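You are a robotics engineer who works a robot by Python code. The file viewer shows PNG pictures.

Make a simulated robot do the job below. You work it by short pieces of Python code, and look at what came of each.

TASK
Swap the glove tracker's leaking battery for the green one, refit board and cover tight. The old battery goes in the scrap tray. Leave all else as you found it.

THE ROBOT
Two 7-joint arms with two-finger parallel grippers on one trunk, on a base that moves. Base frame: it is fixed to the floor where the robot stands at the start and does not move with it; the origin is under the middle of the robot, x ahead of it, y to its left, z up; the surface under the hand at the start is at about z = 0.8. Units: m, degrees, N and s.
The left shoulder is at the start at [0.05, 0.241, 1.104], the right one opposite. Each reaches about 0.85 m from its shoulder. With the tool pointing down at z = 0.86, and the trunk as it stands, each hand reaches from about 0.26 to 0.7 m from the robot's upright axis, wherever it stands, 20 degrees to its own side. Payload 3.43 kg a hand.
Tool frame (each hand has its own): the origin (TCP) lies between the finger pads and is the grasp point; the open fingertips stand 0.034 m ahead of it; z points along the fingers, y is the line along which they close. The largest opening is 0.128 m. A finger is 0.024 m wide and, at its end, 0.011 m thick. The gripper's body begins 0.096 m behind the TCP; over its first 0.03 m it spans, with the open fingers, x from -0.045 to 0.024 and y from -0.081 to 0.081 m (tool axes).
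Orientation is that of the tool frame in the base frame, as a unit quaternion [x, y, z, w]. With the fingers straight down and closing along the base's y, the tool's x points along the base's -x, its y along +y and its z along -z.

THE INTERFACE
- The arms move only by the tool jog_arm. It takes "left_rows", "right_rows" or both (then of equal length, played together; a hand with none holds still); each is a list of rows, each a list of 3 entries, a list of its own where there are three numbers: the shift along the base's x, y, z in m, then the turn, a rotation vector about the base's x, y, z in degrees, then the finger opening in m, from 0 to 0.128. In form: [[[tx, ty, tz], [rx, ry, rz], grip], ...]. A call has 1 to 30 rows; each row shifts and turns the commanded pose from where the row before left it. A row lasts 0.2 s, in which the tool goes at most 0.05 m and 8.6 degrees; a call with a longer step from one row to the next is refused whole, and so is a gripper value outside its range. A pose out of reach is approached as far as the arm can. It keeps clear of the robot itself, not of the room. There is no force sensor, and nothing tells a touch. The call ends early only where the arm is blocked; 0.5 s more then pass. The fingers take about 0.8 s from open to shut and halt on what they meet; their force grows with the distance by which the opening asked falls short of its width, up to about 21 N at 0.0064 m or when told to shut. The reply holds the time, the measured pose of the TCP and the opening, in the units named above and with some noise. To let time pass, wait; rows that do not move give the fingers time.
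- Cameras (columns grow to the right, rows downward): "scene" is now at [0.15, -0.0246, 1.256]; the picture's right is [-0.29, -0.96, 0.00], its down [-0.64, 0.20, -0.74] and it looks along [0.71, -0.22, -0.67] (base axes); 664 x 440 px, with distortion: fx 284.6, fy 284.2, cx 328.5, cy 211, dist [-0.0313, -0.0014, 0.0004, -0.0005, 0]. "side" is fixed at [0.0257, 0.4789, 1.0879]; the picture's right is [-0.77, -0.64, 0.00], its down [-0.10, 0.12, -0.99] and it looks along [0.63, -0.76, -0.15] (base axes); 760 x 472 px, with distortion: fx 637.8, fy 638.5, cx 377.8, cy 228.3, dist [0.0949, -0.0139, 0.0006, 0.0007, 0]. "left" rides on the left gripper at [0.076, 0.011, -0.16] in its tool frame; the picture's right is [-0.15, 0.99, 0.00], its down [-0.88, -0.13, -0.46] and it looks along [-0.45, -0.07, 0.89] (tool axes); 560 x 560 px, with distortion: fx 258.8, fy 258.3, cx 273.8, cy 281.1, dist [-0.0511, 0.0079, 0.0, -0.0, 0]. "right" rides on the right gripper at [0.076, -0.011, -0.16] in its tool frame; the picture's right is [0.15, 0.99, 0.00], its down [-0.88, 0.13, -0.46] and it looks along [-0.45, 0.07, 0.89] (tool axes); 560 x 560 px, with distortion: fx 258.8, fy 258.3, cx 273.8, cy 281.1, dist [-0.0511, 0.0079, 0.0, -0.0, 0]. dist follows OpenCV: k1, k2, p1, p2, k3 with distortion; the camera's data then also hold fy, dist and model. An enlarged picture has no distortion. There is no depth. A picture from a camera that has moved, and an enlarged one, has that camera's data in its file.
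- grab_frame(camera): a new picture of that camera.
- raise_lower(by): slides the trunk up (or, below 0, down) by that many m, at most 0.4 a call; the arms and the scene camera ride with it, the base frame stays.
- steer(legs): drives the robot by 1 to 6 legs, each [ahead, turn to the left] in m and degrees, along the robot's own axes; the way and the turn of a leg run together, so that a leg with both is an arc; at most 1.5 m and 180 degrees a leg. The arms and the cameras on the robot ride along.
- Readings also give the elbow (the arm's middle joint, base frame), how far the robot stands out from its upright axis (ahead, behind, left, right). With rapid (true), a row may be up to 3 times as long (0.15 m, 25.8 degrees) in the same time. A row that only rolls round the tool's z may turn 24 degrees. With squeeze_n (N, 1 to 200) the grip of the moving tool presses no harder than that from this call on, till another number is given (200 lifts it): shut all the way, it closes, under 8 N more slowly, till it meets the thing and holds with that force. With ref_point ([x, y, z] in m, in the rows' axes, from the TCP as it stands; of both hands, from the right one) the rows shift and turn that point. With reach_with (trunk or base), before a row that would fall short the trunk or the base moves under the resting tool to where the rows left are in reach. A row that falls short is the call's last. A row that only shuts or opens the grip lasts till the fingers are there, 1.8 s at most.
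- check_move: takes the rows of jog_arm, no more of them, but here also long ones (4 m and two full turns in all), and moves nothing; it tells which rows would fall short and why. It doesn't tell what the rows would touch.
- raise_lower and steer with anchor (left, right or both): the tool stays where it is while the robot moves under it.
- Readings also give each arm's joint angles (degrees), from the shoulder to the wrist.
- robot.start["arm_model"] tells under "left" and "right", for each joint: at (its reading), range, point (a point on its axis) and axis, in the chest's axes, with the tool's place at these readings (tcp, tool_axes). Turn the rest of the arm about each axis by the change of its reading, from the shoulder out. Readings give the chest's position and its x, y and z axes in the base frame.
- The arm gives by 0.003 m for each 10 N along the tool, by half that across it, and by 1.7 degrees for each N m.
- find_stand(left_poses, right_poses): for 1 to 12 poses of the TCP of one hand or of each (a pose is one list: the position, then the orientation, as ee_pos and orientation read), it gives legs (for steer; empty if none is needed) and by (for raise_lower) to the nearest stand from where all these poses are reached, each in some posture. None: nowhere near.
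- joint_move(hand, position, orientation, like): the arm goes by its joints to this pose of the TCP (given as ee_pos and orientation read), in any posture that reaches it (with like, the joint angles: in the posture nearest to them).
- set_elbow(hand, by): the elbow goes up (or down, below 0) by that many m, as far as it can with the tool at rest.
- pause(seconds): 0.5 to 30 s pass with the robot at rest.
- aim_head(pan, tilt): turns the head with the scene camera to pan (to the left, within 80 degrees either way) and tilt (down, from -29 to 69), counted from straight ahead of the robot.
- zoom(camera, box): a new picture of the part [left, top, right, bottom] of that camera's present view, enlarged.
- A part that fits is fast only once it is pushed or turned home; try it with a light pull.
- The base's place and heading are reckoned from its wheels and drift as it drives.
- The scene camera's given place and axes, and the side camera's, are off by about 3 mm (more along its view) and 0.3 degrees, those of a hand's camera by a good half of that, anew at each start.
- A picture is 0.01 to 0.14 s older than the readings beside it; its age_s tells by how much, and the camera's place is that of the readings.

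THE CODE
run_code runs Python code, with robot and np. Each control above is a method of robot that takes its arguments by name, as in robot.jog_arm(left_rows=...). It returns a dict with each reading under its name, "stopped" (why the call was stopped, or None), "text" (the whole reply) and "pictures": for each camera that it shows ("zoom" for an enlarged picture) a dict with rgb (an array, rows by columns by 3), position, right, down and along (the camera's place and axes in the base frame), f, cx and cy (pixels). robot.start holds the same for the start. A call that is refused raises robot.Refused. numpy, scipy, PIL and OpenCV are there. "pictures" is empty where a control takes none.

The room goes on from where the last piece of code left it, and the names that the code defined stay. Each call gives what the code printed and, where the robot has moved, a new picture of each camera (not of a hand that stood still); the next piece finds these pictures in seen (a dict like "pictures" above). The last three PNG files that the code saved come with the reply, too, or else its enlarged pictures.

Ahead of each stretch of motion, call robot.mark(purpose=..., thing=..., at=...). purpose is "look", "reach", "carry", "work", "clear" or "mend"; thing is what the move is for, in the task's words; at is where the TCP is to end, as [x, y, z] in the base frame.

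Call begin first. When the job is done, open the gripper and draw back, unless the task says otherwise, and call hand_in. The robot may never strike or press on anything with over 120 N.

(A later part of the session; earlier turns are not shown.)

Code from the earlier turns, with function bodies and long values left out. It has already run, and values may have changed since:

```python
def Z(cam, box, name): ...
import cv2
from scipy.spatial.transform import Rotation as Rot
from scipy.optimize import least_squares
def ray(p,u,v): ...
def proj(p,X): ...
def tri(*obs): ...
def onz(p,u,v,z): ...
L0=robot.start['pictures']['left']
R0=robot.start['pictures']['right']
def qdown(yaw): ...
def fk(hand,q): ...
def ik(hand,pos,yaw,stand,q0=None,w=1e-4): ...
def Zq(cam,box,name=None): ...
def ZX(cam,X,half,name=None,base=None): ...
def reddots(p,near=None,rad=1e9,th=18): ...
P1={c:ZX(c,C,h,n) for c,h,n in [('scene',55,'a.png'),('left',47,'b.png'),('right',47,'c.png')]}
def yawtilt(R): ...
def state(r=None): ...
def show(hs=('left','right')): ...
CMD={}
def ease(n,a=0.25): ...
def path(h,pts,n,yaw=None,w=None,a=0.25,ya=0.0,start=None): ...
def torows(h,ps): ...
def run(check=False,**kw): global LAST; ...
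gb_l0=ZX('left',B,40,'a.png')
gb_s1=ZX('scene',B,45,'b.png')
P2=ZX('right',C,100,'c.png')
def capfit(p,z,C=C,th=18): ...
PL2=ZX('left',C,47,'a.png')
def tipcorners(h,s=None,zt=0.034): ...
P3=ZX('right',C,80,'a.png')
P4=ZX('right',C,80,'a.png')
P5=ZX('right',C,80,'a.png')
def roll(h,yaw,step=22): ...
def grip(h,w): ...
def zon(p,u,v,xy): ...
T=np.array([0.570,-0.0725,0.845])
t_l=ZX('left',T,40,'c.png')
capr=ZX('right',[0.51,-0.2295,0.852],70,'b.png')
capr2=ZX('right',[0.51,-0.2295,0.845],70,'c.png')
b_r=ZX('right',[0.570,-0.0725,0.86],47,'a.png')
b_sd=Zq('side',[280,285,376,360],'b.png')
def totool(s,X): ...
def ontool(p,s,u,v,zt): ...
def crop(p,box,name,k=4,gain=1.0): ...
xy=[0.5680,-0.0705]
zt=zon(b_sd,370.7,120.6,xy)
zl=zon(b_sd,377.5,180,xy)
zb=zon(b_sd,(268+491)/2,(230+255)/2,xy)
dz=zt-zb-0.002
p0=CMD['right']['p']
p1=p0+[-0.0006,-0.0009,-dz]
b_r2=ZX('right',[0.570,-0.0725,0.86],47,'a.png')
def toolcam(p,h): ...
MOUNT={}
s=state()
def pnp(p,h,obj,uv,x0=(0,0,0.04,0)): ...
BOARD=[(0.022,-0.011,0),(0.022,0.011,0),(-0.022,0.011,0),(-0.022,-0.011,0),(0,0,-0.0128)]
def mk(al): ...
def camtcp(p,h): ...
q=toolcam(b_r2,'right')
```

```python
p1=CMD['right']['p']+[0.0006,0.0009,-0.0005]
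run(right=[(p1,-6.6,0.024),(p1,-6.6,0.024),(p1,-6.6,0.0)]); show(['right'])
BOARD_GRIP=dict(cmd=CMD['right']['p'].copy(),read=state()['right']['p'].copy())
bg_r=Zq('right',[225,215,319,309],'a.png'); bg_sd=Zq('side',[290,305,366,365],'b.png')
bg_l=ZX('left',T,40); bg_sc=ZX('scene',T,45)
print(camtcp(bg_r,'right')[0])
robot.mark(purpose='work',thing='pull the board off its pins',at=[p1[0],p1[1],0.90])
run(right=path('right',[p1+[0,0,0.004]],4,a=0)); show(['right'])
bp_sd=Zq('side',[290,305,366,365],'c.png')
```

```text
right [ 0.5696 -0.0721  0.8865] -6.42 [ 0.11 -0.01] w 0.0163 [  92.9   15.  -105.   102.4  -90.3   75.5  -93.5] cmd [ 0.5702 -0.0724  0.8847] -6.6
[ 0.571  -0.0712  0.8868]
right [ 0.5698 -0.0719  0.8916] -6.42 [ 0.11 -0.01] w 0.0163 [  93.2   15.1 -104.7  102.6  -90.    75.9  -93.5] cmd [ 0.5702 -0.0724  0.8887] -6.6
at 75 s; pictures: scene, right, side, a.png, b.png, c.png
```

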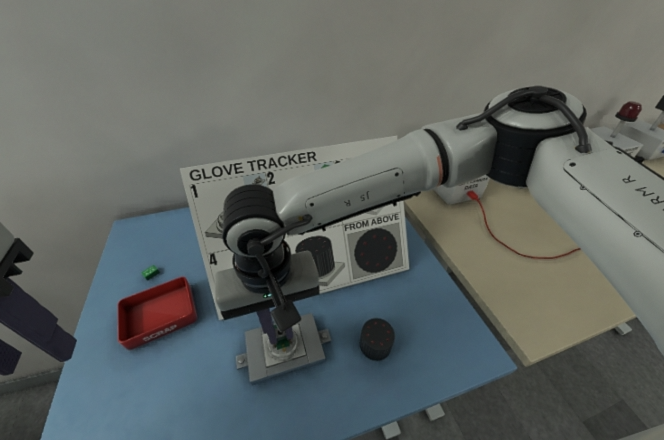

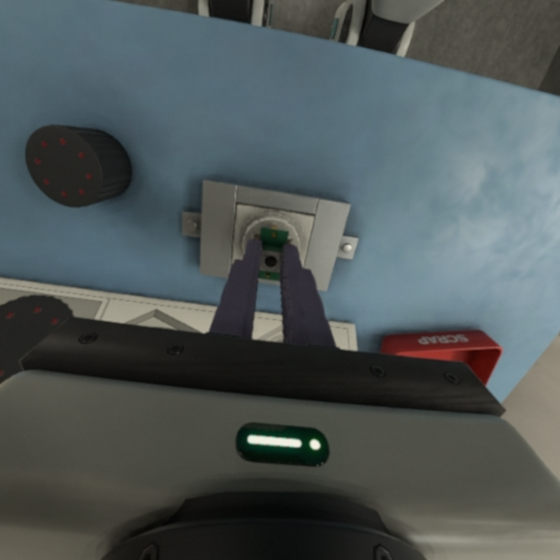

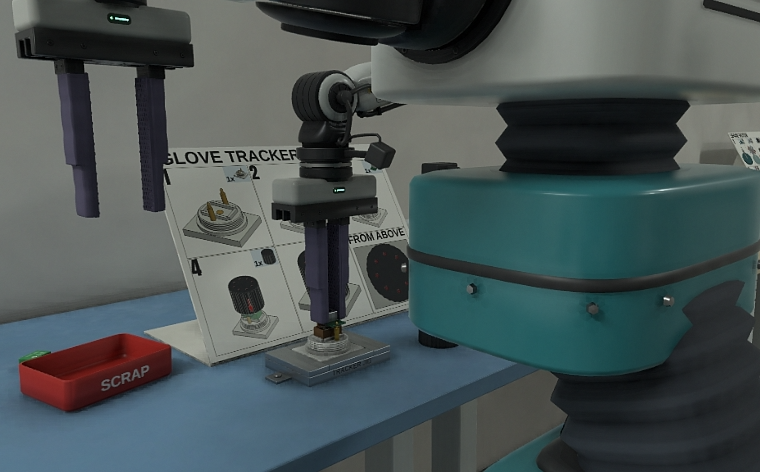

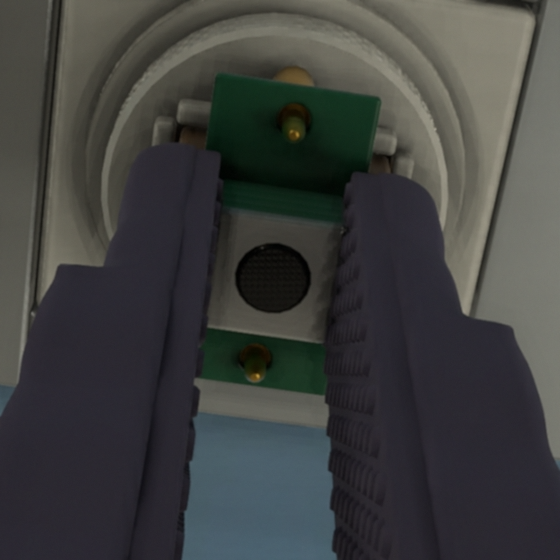

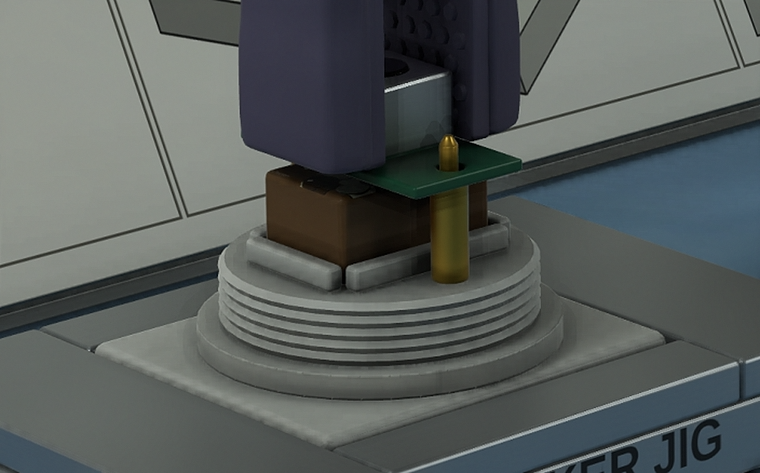

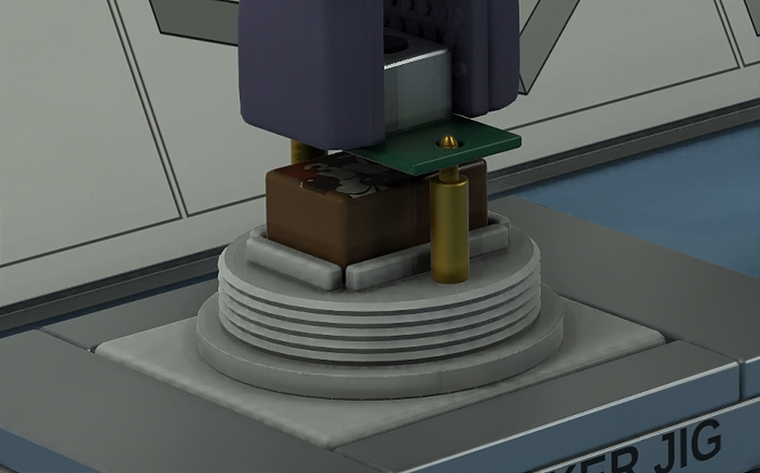

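```python
cs=np.array([0.5680,-0.0705]); Rj=Rot.from_euler('z',-6.7,degrees=True)
def sidept(x,y): return (cs+Rj.apply([x,y,0])[:2])
print('bat top',zon(bp_sd,348,198,sidept(-0.010,0.015)),'wall top',zon(bp_sd,346,266,sidept(-0.0115,0.0165)),'neck top',zon(bp_sd,345,290,sidept(-0.013,0.018)),'pin tip',zon(bp_sd,449,135,sidept(-0.0175,0)))
robot.mark(purpose='carry',thing='board, held aside',at=[0.555,-0.295,0.94])
p0=CMD['right']['p']
a=path('right',[p0+[0,0,0.016]],3,a=0)
b=path('right',[p0+[0,0,0.05],[0.555,-0.2,0.94],[0.555,-0.295,0.94]],10,start=a[-1])
run(right=a+b)
robot.mark(purpose='reach',thing='leaking battery',at=[0.570,-0.0725,0.873])
run(left=path('left',[[0.57,0.0,1.0],[0.570,-0.0725,0.96],[0.570,-0.0725,0.90]],13,yaw=-6.7,w=0.044)); show()
TB=np.array([0.570,-0.0725,0.846])
o_l=ZX('left',TB,47,'a.png'); o_sd=Zq('side',[280,290,376,365],'b.png'); o_r=ZX('right',TB,45,'c.png')
```

```text
bat top 0.8454323290832673 wall top 0.8352531930217695 neck top 0.8321300924010057 pin tip 0.8540148897182149
left [ 0.5707 -0.0715  0.8998] -7.0 [ 0. -0.] w 0.0441 [ 88.2  11.4 -97.2  98.8  87.1 -82.9  87.6] cmd [ 0.57   -0.0725  0.9   ] -6.7
right [ 0.5557 -0.2948  0.9419] -6.42 [ 0.11 -0.01] w 0.0163 [ 101.    55.6 -104.6  117.2  -87.    82.3 -119.9] cmd [ 0.555 -0.295  0.94 ] -6.6
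at 81 s; pictures: scene, right, left, side, a.png, b.png, c.png
```

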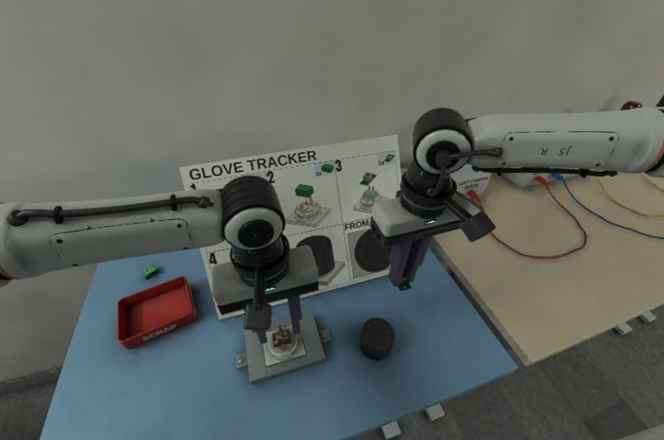

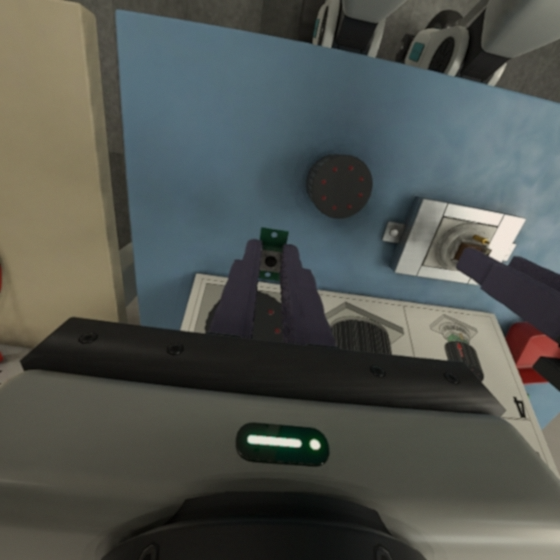

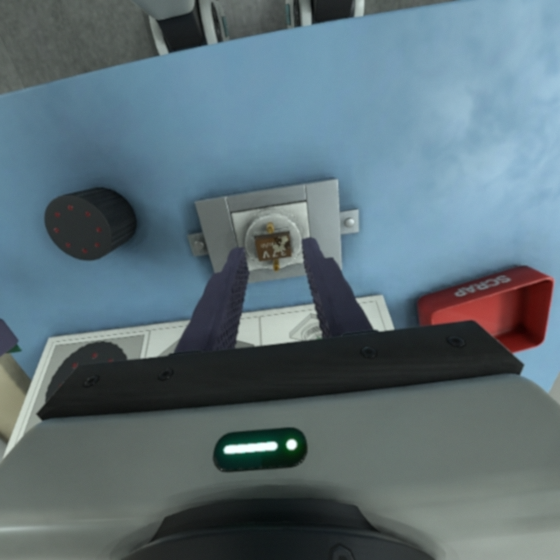

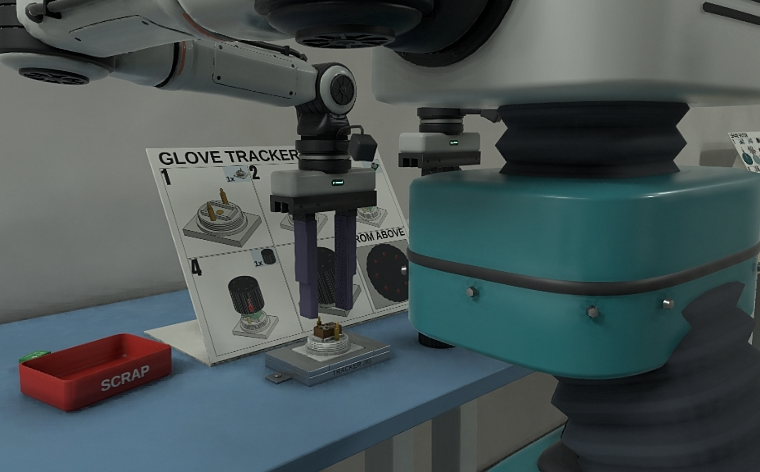

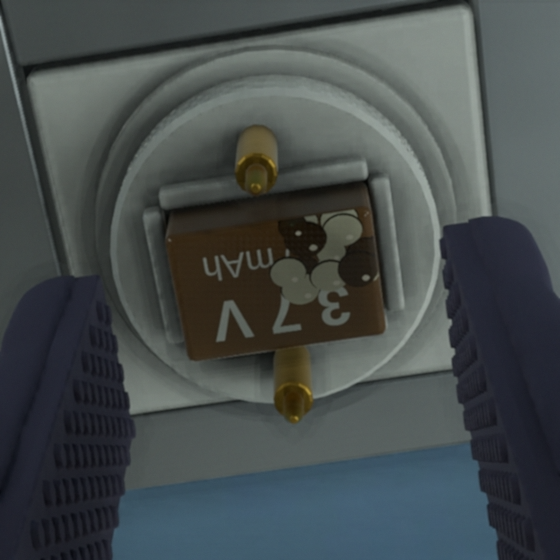

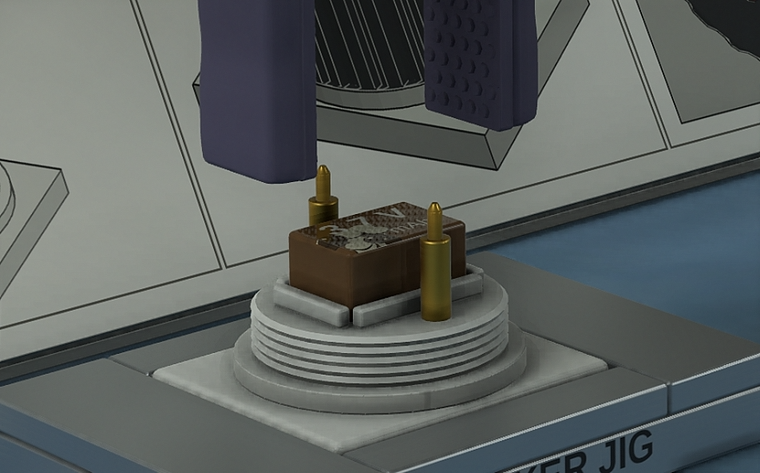

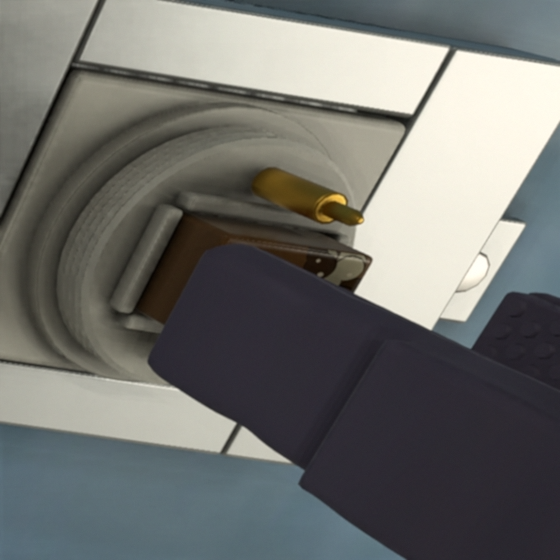

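```python
BAT=[(0.010,-0.015,0),(0.010,0.015,0),(-0.010,0.015,0),(-0.010,-0.015,0)]
print(pnp(o_l,'left',BAT,[(165,238),(373,211),(387,333),(188,361)]))
PINS=[(0.0175,0,0),(-0.0175,0,0)]
print(pnp(o_l,'left',[(0.0175,0,0),(-0.0175,0,0),(0.0175,0,0.007),(-0.0175,0,0.007)],[(256,187),(294,417),(256.5,173),(293.5,399)]))
q=toolcam(o_l,'left')
for uv in [(102,277),(443,226)]: print(onz(q,*uv,0.034)*1000)
print(proj(o_sd,tipcorners('left')))
crop(o_l,(120,110,440,440),'a.png',3,1.6)
crop(o_sd,(190,70,550,340),'b.png',3,1.6)
hb_r=Zq('right',[225,215,319,309],'c.png')
```

```text
(array([-1.518 , -0.4761, 54.1816,  0.2743]), np.float64(3.2))
(array([-0.4332, -0.6542, 43.3227, -0.4003]), np.float64(0.9))
[ 10.6209 -22.4473  34.    ]
[11.0285 23.2989 34.    ]
[[493.7356 112.8793]
 [417.1665  88.9463]
 [317.3075 156.451 ]
 [241.7251 130.6627]]
at 81 s; pictures: a.png, b.png, c.png
```

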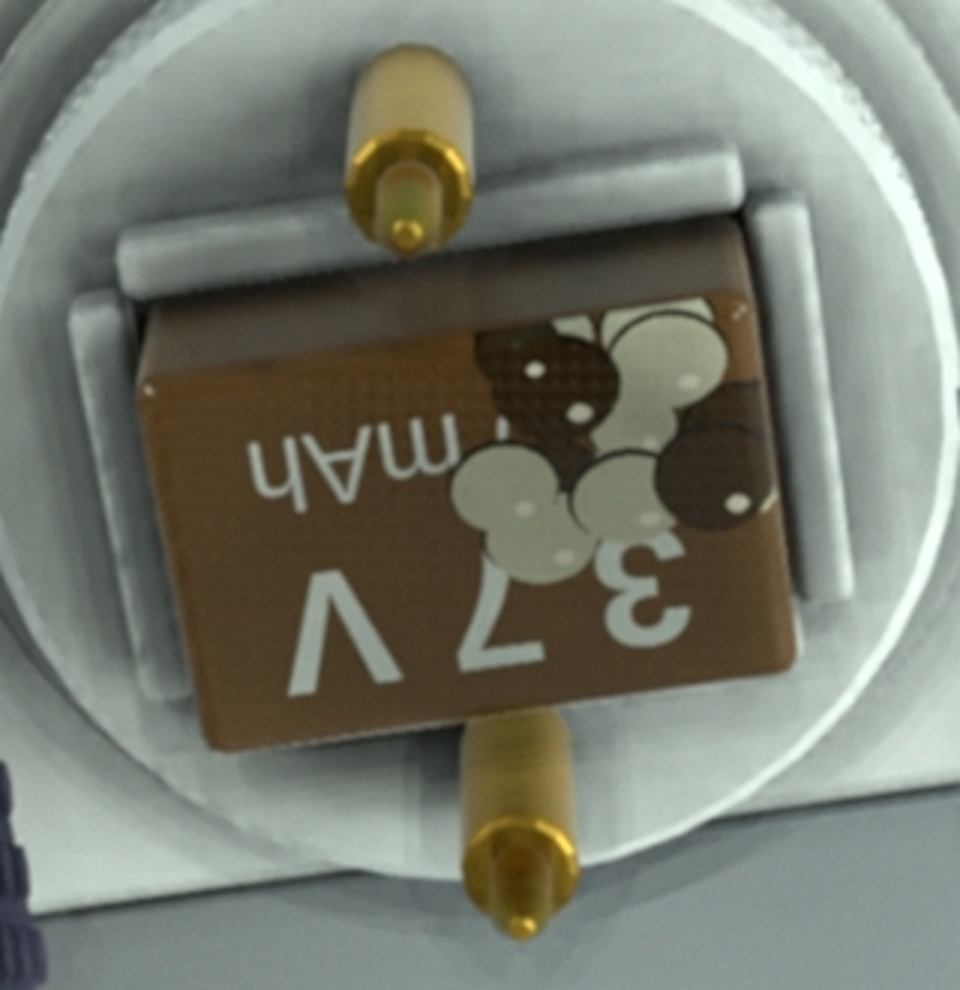

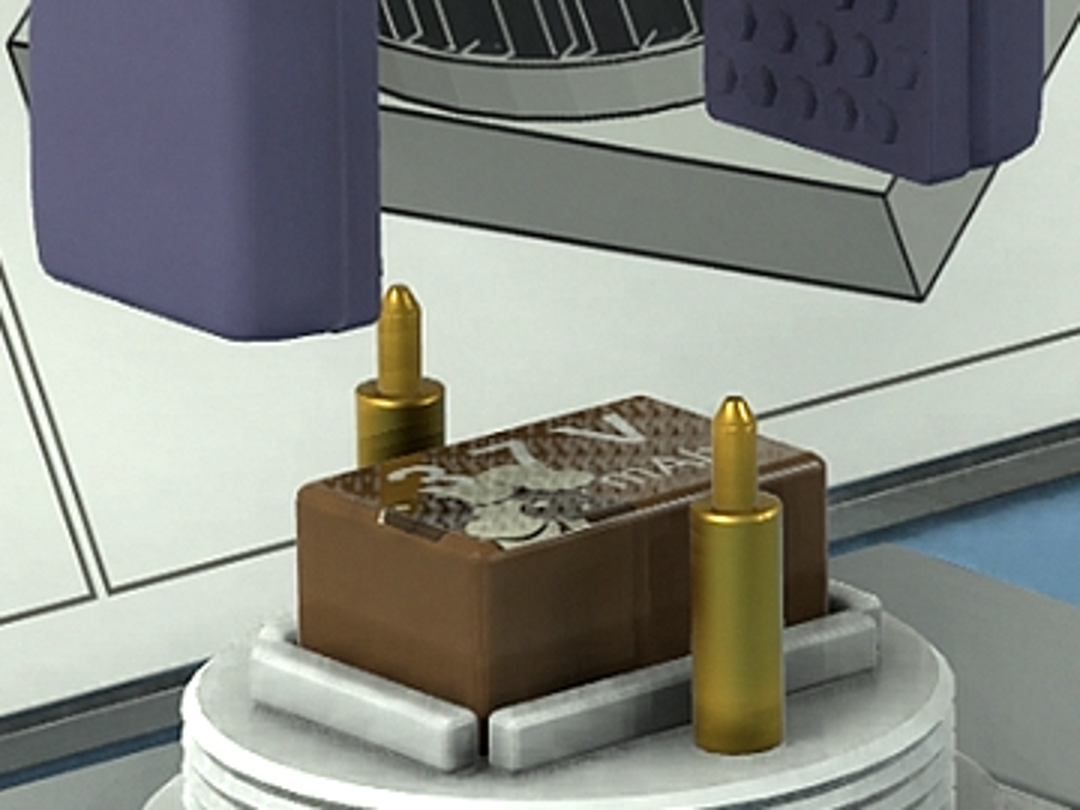

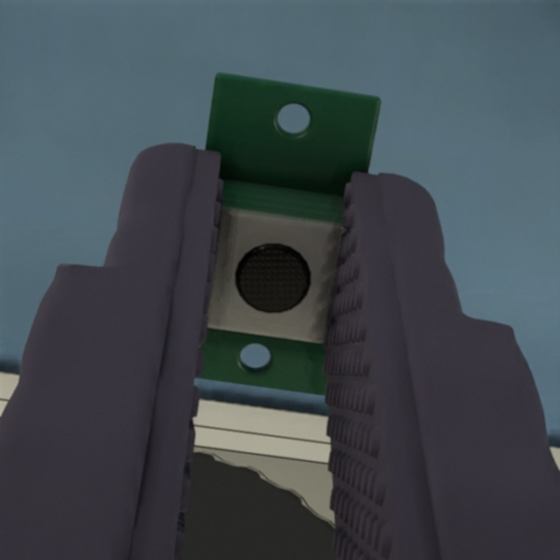

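```python
p0=CMD['left']['p']; p1=p0+[-0.0002,-0.0009,-0.0243]
ps=path('left',[p0+[-0.0002,-0.0009,-0.008],p1],5)
run(left=ps+[(p1,-6.7,0.0)]); show(['left'])
OLD=dict(cmd=CMD['left']['p'].copy(),read=state()['left']['p'].copy())
LB=[227,210,321,304]
og_l=Zq('left',LB,'a.png'); og_sd=Zq('side',[290,305,366,365],'b.png'); og_sc=ZX('scene',TB,45,'c.png'); print(camtcp(og_l,'left')[0])
print('tray',[onz(gb_s1,u,v,0.8325) for u,v in [(600,265),(95,425)]])
S1=robot.grab_frame(camera='scene')['pictures']['scene']
print([onz(S1,u,v,0.8325)[:2] for u,v in [(117,300),(187,277),(196,312),(119,341)]])
# green battery from the earlier left-hand picture
print([onz(gb_l0,u,v,0.815)[:2] for u,v in [(226,303),(299,253),(331,288),(259,336)]])
print([onz(gb_s1,u,v,0.815)[:2] for u,v in [(387,192),(293,249),(266,217),(360,160)]])
```

```text
left [ 0.5711 -0.0727  0.8768] -7.0 [ 0. -0.] w 0.0291 [ 86.5  10.8 -99.7  97.6  85.2 -80.3  87.6] cmd [ 0.5698 -0.0734  0.8757] -6.7
[ 0.569  -0.0726  0.8751]
tray [array([0.7716, 0.078 , 0.8325]), array([0.7728, 0.2093, 0.8325])]
[array([0.7753, 0.2117]), array([0.777 , 0.0768]), array([0.6847, 0.0667]), array([0.6808, 0.2009])]
[array([0.8455, 0.1386]), array([0.8322, 0.1648]), array([0.8488, 0.173 ]), array([0.8619, 0.1471])]
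[array([0.8437, 0.1425]), array([0.8319, 0.1689]), array([0.8487, 0.1771]), array([0.8611, 0.1505])]
at 83 s; pictures: scene, left, side, a.png, b.png, c.png
```

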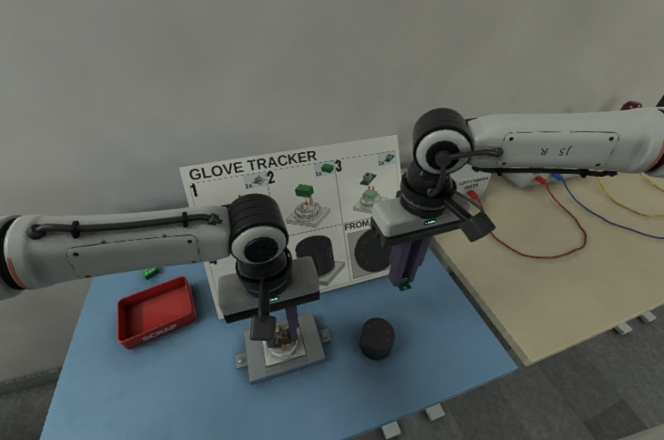

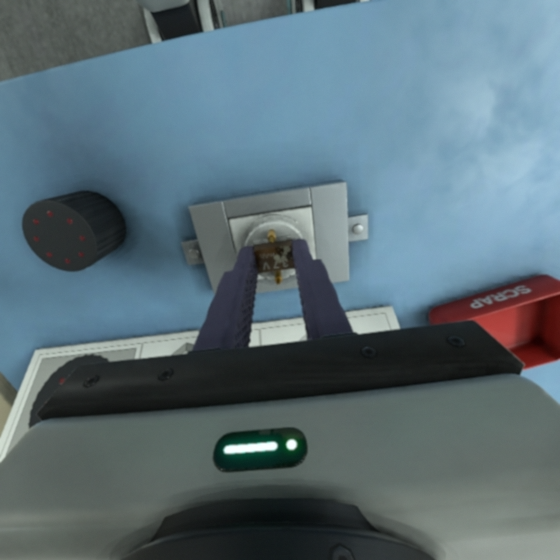

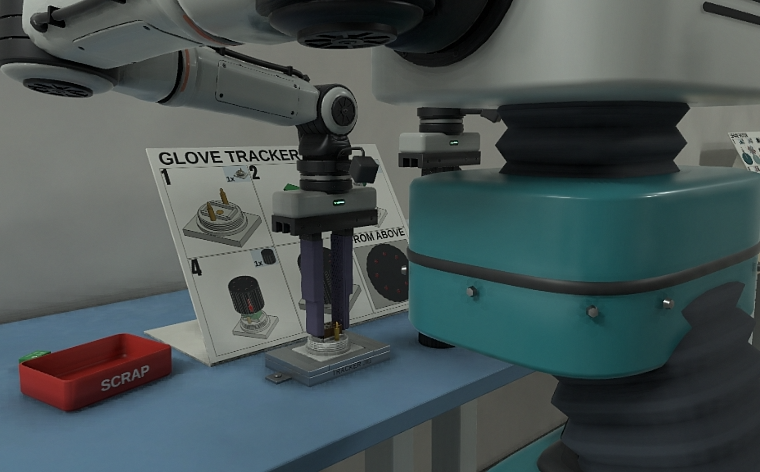

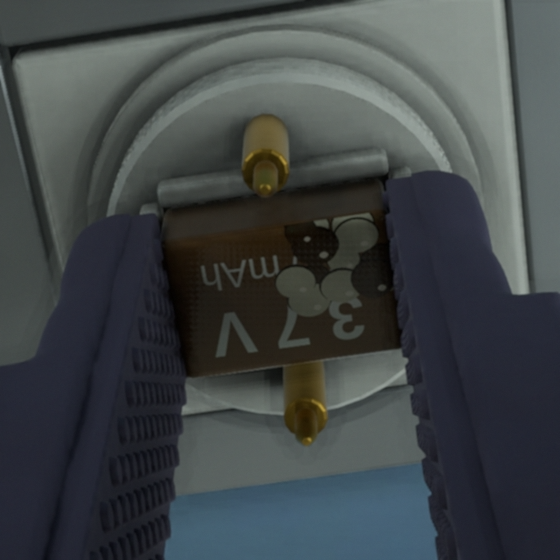

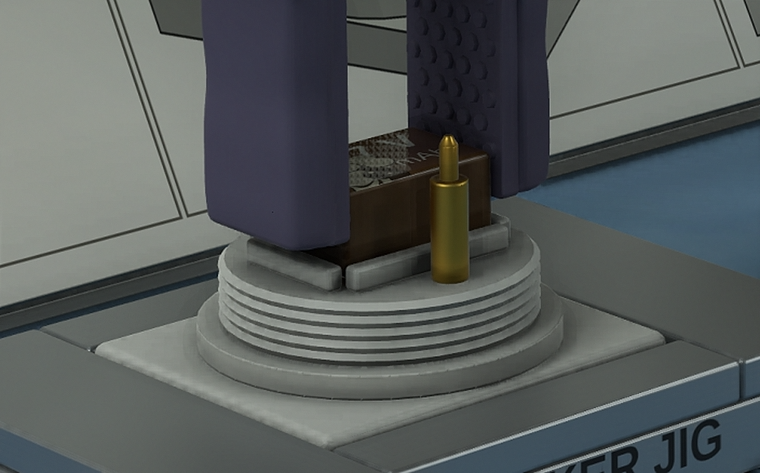

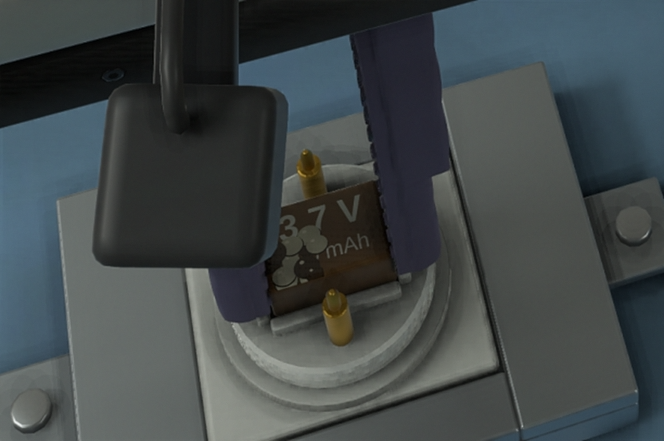

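```python
robot.mark(purpose='carry',thing='leaking battery, to the scrap tray',at=[0.729,0.137,0.848])
p0=CMD['left']['p']
run(left=path('left',[p0+[0,0,0.007]],3,a=0)); show(['left'])
ol_sd=Zq('side',[290,305,366,365],'b.png'); ol_l=Zq('left',LB,'a.png')
p0=CMD['left']['p']
a=path('left',[p0+[0,0,0.025]],3,a=0)
b=path('left',[p0+[0,0,0.06],[0.59,0.10,0.945],[0.729,0.137,0.95],[0.729,0.137,0.885]],19,yaw=-154.3,start=a[-1],a=0.15,ya=0.05)
c=path('left',[[0.729,0.137,0.8485]],4,start=b[-1],a=0.3)
print(run(check=True,left=a+b+c)['text'])
```

```text
left [ 0.5711 -0.0734  0.8817] -7.0 [ 0. -0.] w 0.0291 [ 87.1  10.9 -99.1  98.   85.7 -80.9  87.6] cmd [ 0.5698 -0.0734  0.8827] -6.7
every row is in reach
at 84 s; pictures: scene, left, side, b.png, a.png
```

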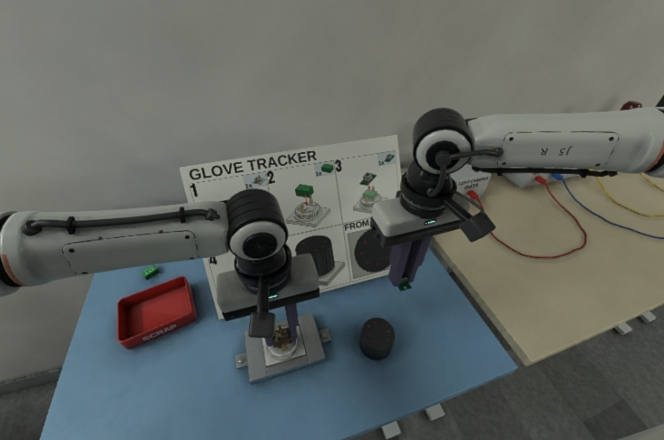

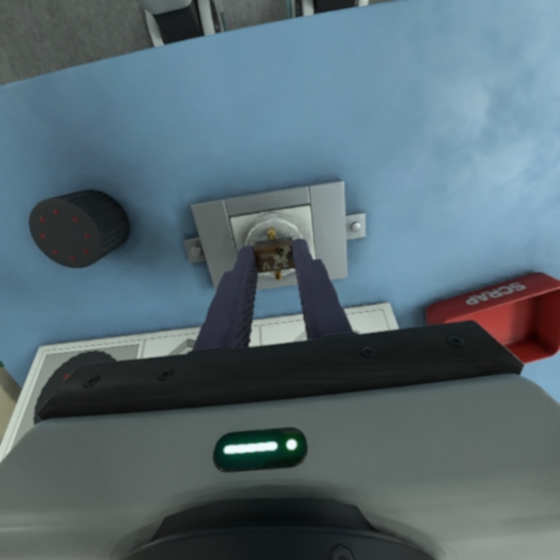

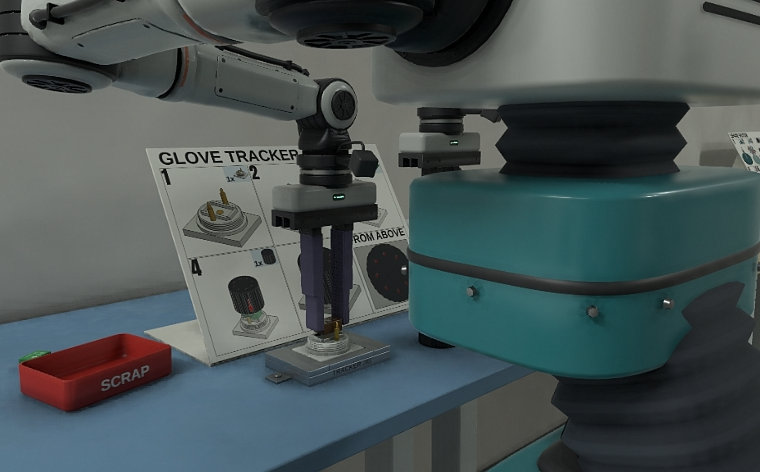

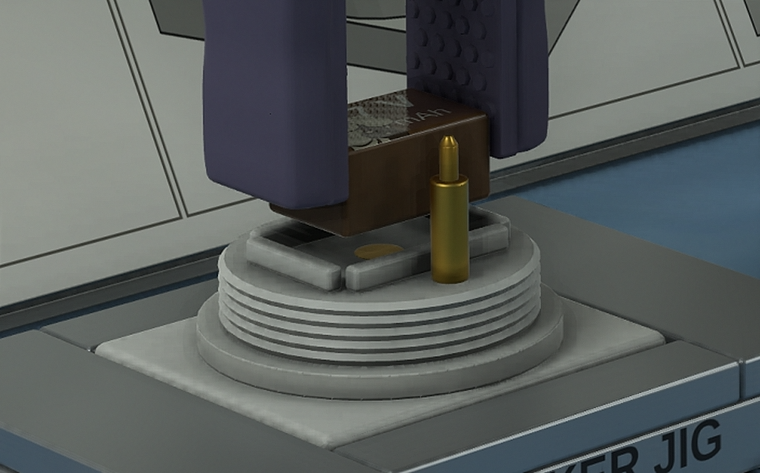

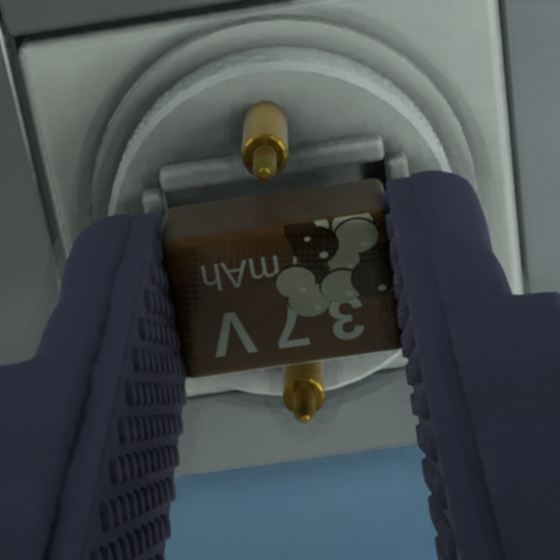

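```python
run(left=a+b+c); show(['left'])
x=Zq('left',[170,150,380,360],'a.png'); x=Zq('side',[0,280,200,420],'b.png'); e_sc=ZX('scene',TB,45,'c.png')
```

```text
left [0.7298 0.1392 0.8477] -154.12 [-0.2  -0.16] w 0.0291 [  82.5   37.2  -97.7   82.9   85.3  -77.1 -100.6] cmd [0.729  0.137  0.8485] -154.3
at 90 s; pictures: scene, left, side, a.png, b.png, c.png
```

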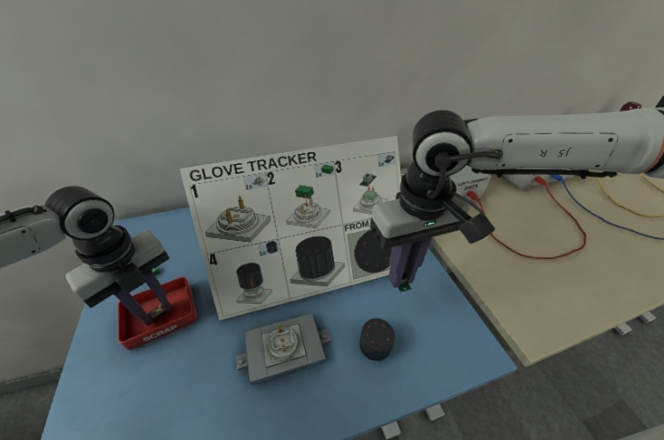

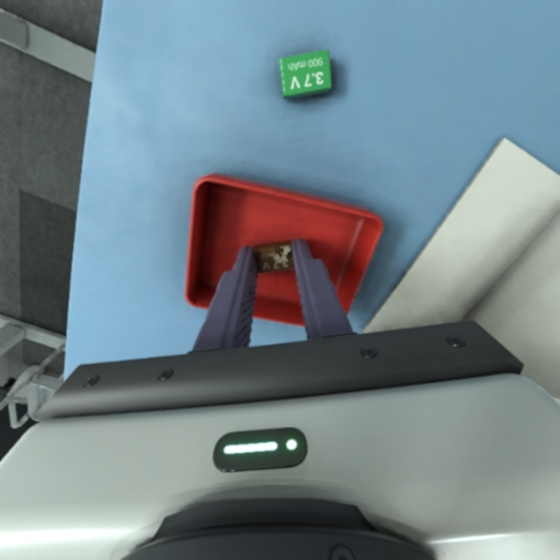

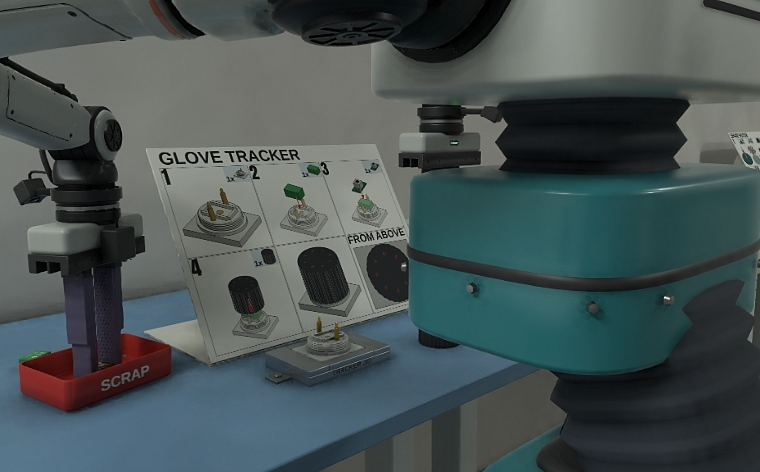

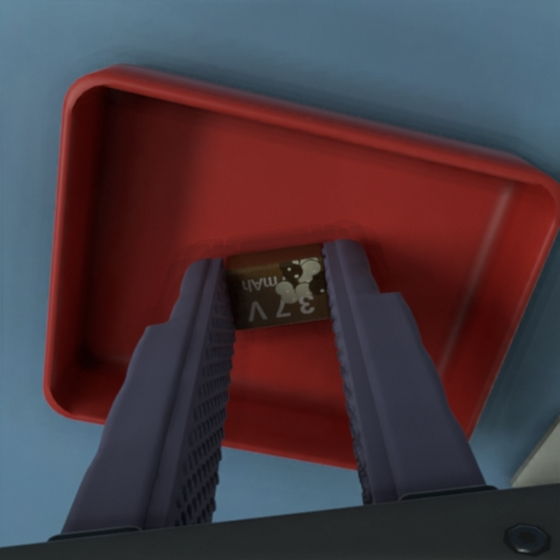

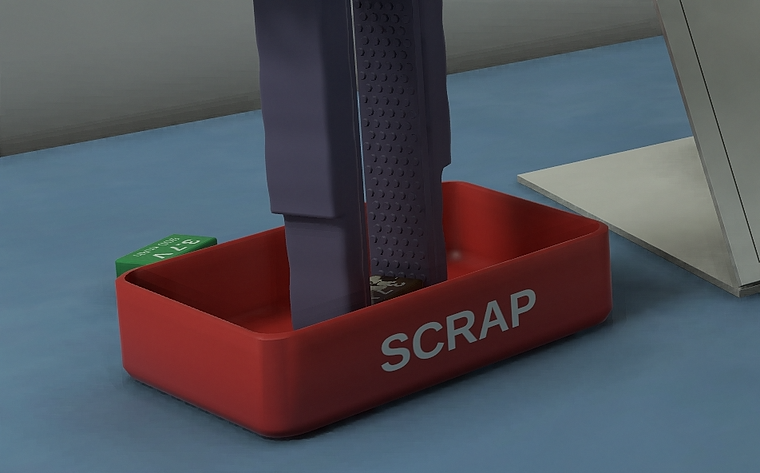

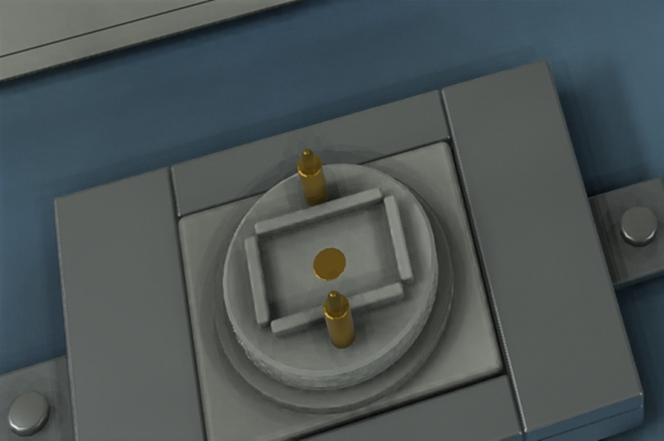

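```python
g1=Zq('left',[260,28,354,122],'a.png')
e_sd=Zq('side',[290,305,366,365],'b.png'); e_r=ZX('right',[0.570,-0.0725,0.84],45,'c.png')
def greenmask(p):
    im=cv2.GaussianBlur(p['rgb'].astype(float),(0,0),0.8)
    return (im[...,1]-0.5*(im[...,0]+im[...,2]))
m=(greenmask(g1)>25).astype(np.uint8)
cn=max(cv2.findContours(m,cv2.RETR_EXTERNAL,cv2.CHAIN_APPROX_NONE)[0],key=len)
print(cv2.approxPolyDP(cv2.convexHull(cn),5,True)[:,0])
```

```text
[[397 135]
 [407 358]
 [145 420]
 [122 239]
 [125 192]]
at 90 s; pictures: a.png, b.png, c.png
```

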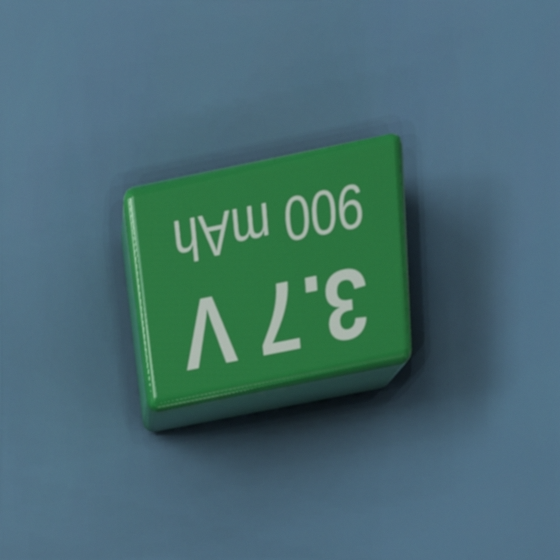

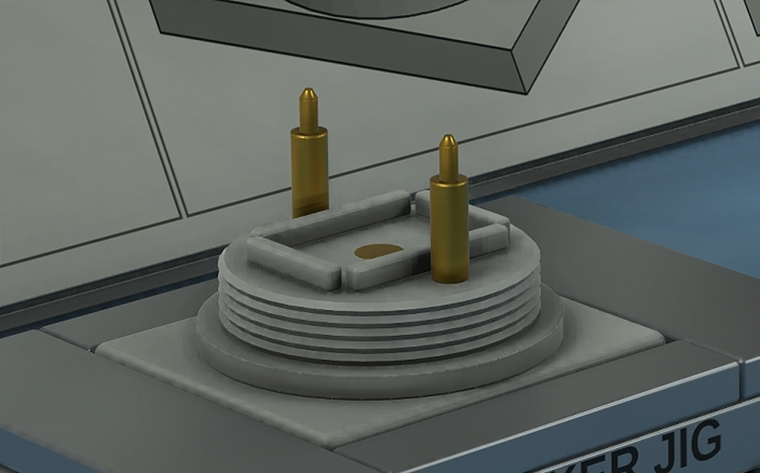

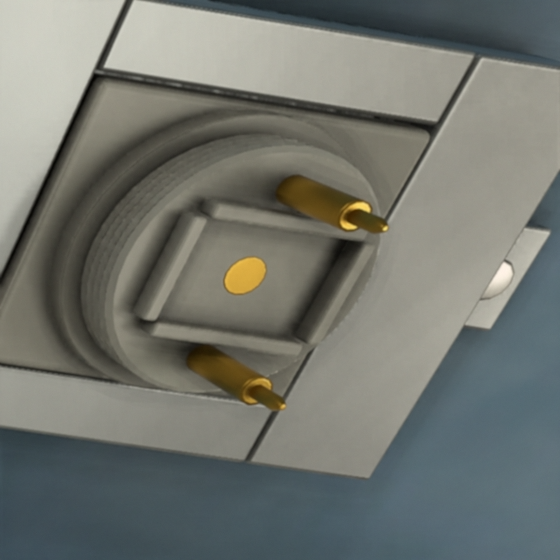

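```python
gc=[(126,189),(400,133),(411,357),(150,411)]
G=np.array([onz(g1,u,v,0.8145) for u,v in gc]); print(G, np.linalg.norm(np.roll(G,1,0)-G,axis=1))
res=pnp(g1,'left',BAT,gc,x0=(0.11,0.03,0.033,0)); print(res)
d=(G[0]-G[1])+(G[3]-G[2]); gyaw=np.degrees(np.arctan2(d[1],d[0]))-90-180; Gc=G.mean(0); print(Gc,gyaw)
robot.mark(purpose='clear',thing='leaking battery',at=[0.729,0.137,0.88])
p0=CMD['left']['p']
run(left=[(p0+[0,0,-0.0012],-154.3,0.0),(p0+[0,0,-0.0012],-154.3,0.044)])
robot.mark(purpose='reach',thing='green battery',at=[Gc[0],Gc[1],0.842])
a=path('left',[[0.729,0.137,0.878]],3,a=0)
b=path('left',[[0.735,0.138,0.915],[Gc[0]-0.005,Gc[1],0.915],[Gc[0],Gc[1],0.866]],10,yaw=gyaw,start=a[-1])
t=run(check=True,left=a+b+path('left',[[Gc[0],Gc[1],0.84]],2,start=b[-1]))['text']; print(t)
if 'every row' in t:
    run(left=a+b); show(['left'])
    g2=Zq('left',LB,'a.png'); g2_sd=Zq('side',[0,315,100,395],'b.png')
```

```text
[[0.852  0.1722 0.8145]
 [0.8649 0.1461 0.8145]
 [0.8477 0.1374 0.8145]
 [0.8344 0.1636 0.8145]] [0.0195 0.0291 0.0192 0.0294]
(array([116.7626,  37.2836,  38.0922,  -0.8529]), np.float64(1.7))
[0.8497 0.1548 0.8145] -153.38233769307837
every row is in reach
left [0.8507 0.1574 0.8647] -153.51 [ 0. -0.] w 0.044 [  82.9   16.8  -93.4   33.2   90.8  -81.3 -130.1] cmd [0.8497 0.1548 0.866 ] -153.4
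at 94 s; pictures: scene, left, side, a.png, b.png
```

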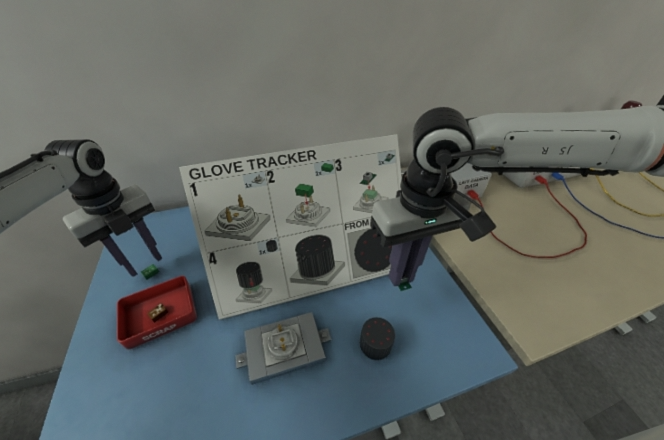

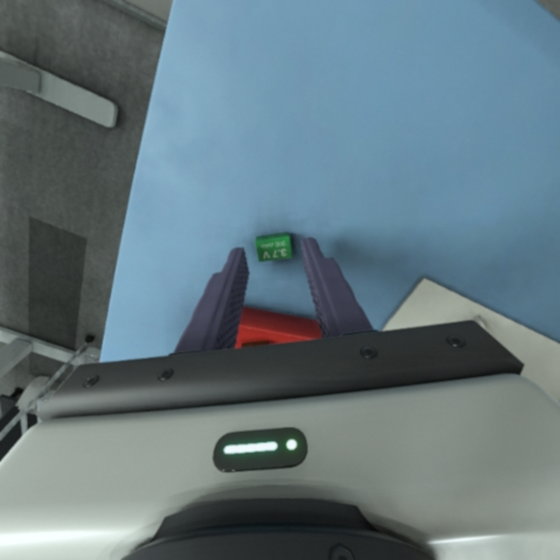

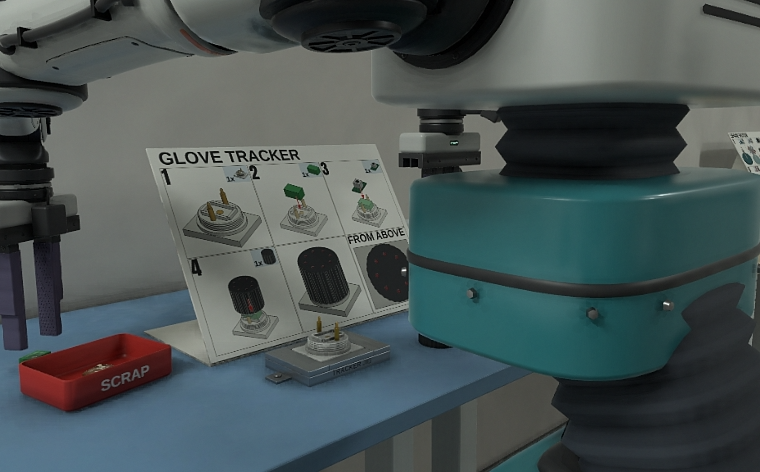

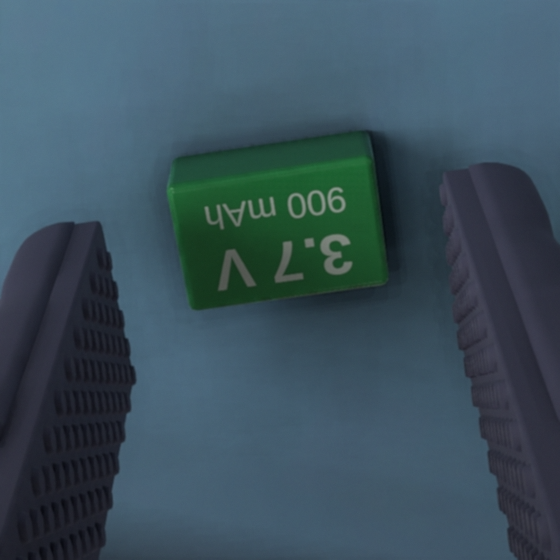

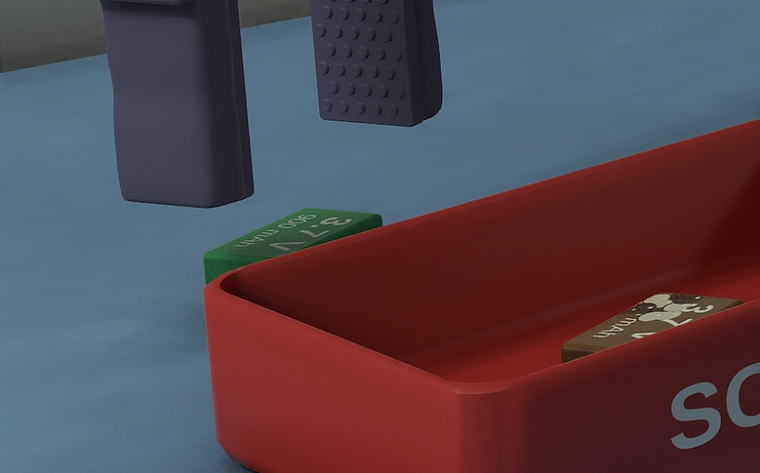

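```python
res=pnp(g2,'left',BAT,[(166,187),(376,156),(389,284),(191,311)]); print(res)
print('old gripped',pnp(og_l,'left',BAT,[(162,240),(388,209),(402,347),(189,377)]))
xy=[0.846,0.158]; print(zon(g2_sd,287.5,155,xy)-zon(g2_sd,293,233,xy))
q=toolcam(g2,'left'); print([onz(q,u,v,0.053)*1000 for u,v in [(166,187),(376,156),(389,284),(191,311)]])
q=toolcam(o_l,'left'); print([onz(q,u,v,0.053)*1000 for u,v in [(165,238),(373,211),(387,333),(188,361)]])
```

```text
(array([-1.1319, -0.147 , 51.8954, -0.0403]), np.float64(2.0))
old gripped (array([-2.1462,  0.3284, 31.5899,  0.0398]), np.float64(1.7))
0.017087522770541597
[array([  8.2836, -15.4947,  53.    ]), array([ 8.4583, 15.1457, 53.    ]), array([-11.4208,  14.7613,  53.    ]), array([-11.4214, -15.2488,  53.    ])]
[array([  8.7316, -15.5167,  53.    ]), array([ 8.3554, 14.7705, 53.    ]), array([-10.6188,  14.6274,  53.    ]), array([-10.7511, -15.5418,  53.    ])]
at 94 s; pictures: none, as the robot has not moved
```

```python
p0=CMD['left']['p']; s=state()['left']
dxy=s['R'].apply([-0.0003,-0.0005,0]); dxy[2]=0
p1=p0+dxy+[0,0,-0.0243]; y=CMD['left']['yaw']
ps=path('left',[p0+dxy+[0,0,-0.008],p1],5)
run(left=ps+[(p1,y,0.0)]); show(['left'])
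g3=Zq('left',LB,'a.png'); g3_sd=Zq('side',[0,315,100,395],'b.png')
```

```text
left [0.8502 0.1551 0.8408] -153.4 [0.22 0.05] w 0.0292 [  80.4   15.3  -93.    30.1   90.1  -79.3 -131.2] cmd [0.8492 0.1551 0.8417] -153.4
at 96 s; pictures: scene, left, side, a.png, b.png
```

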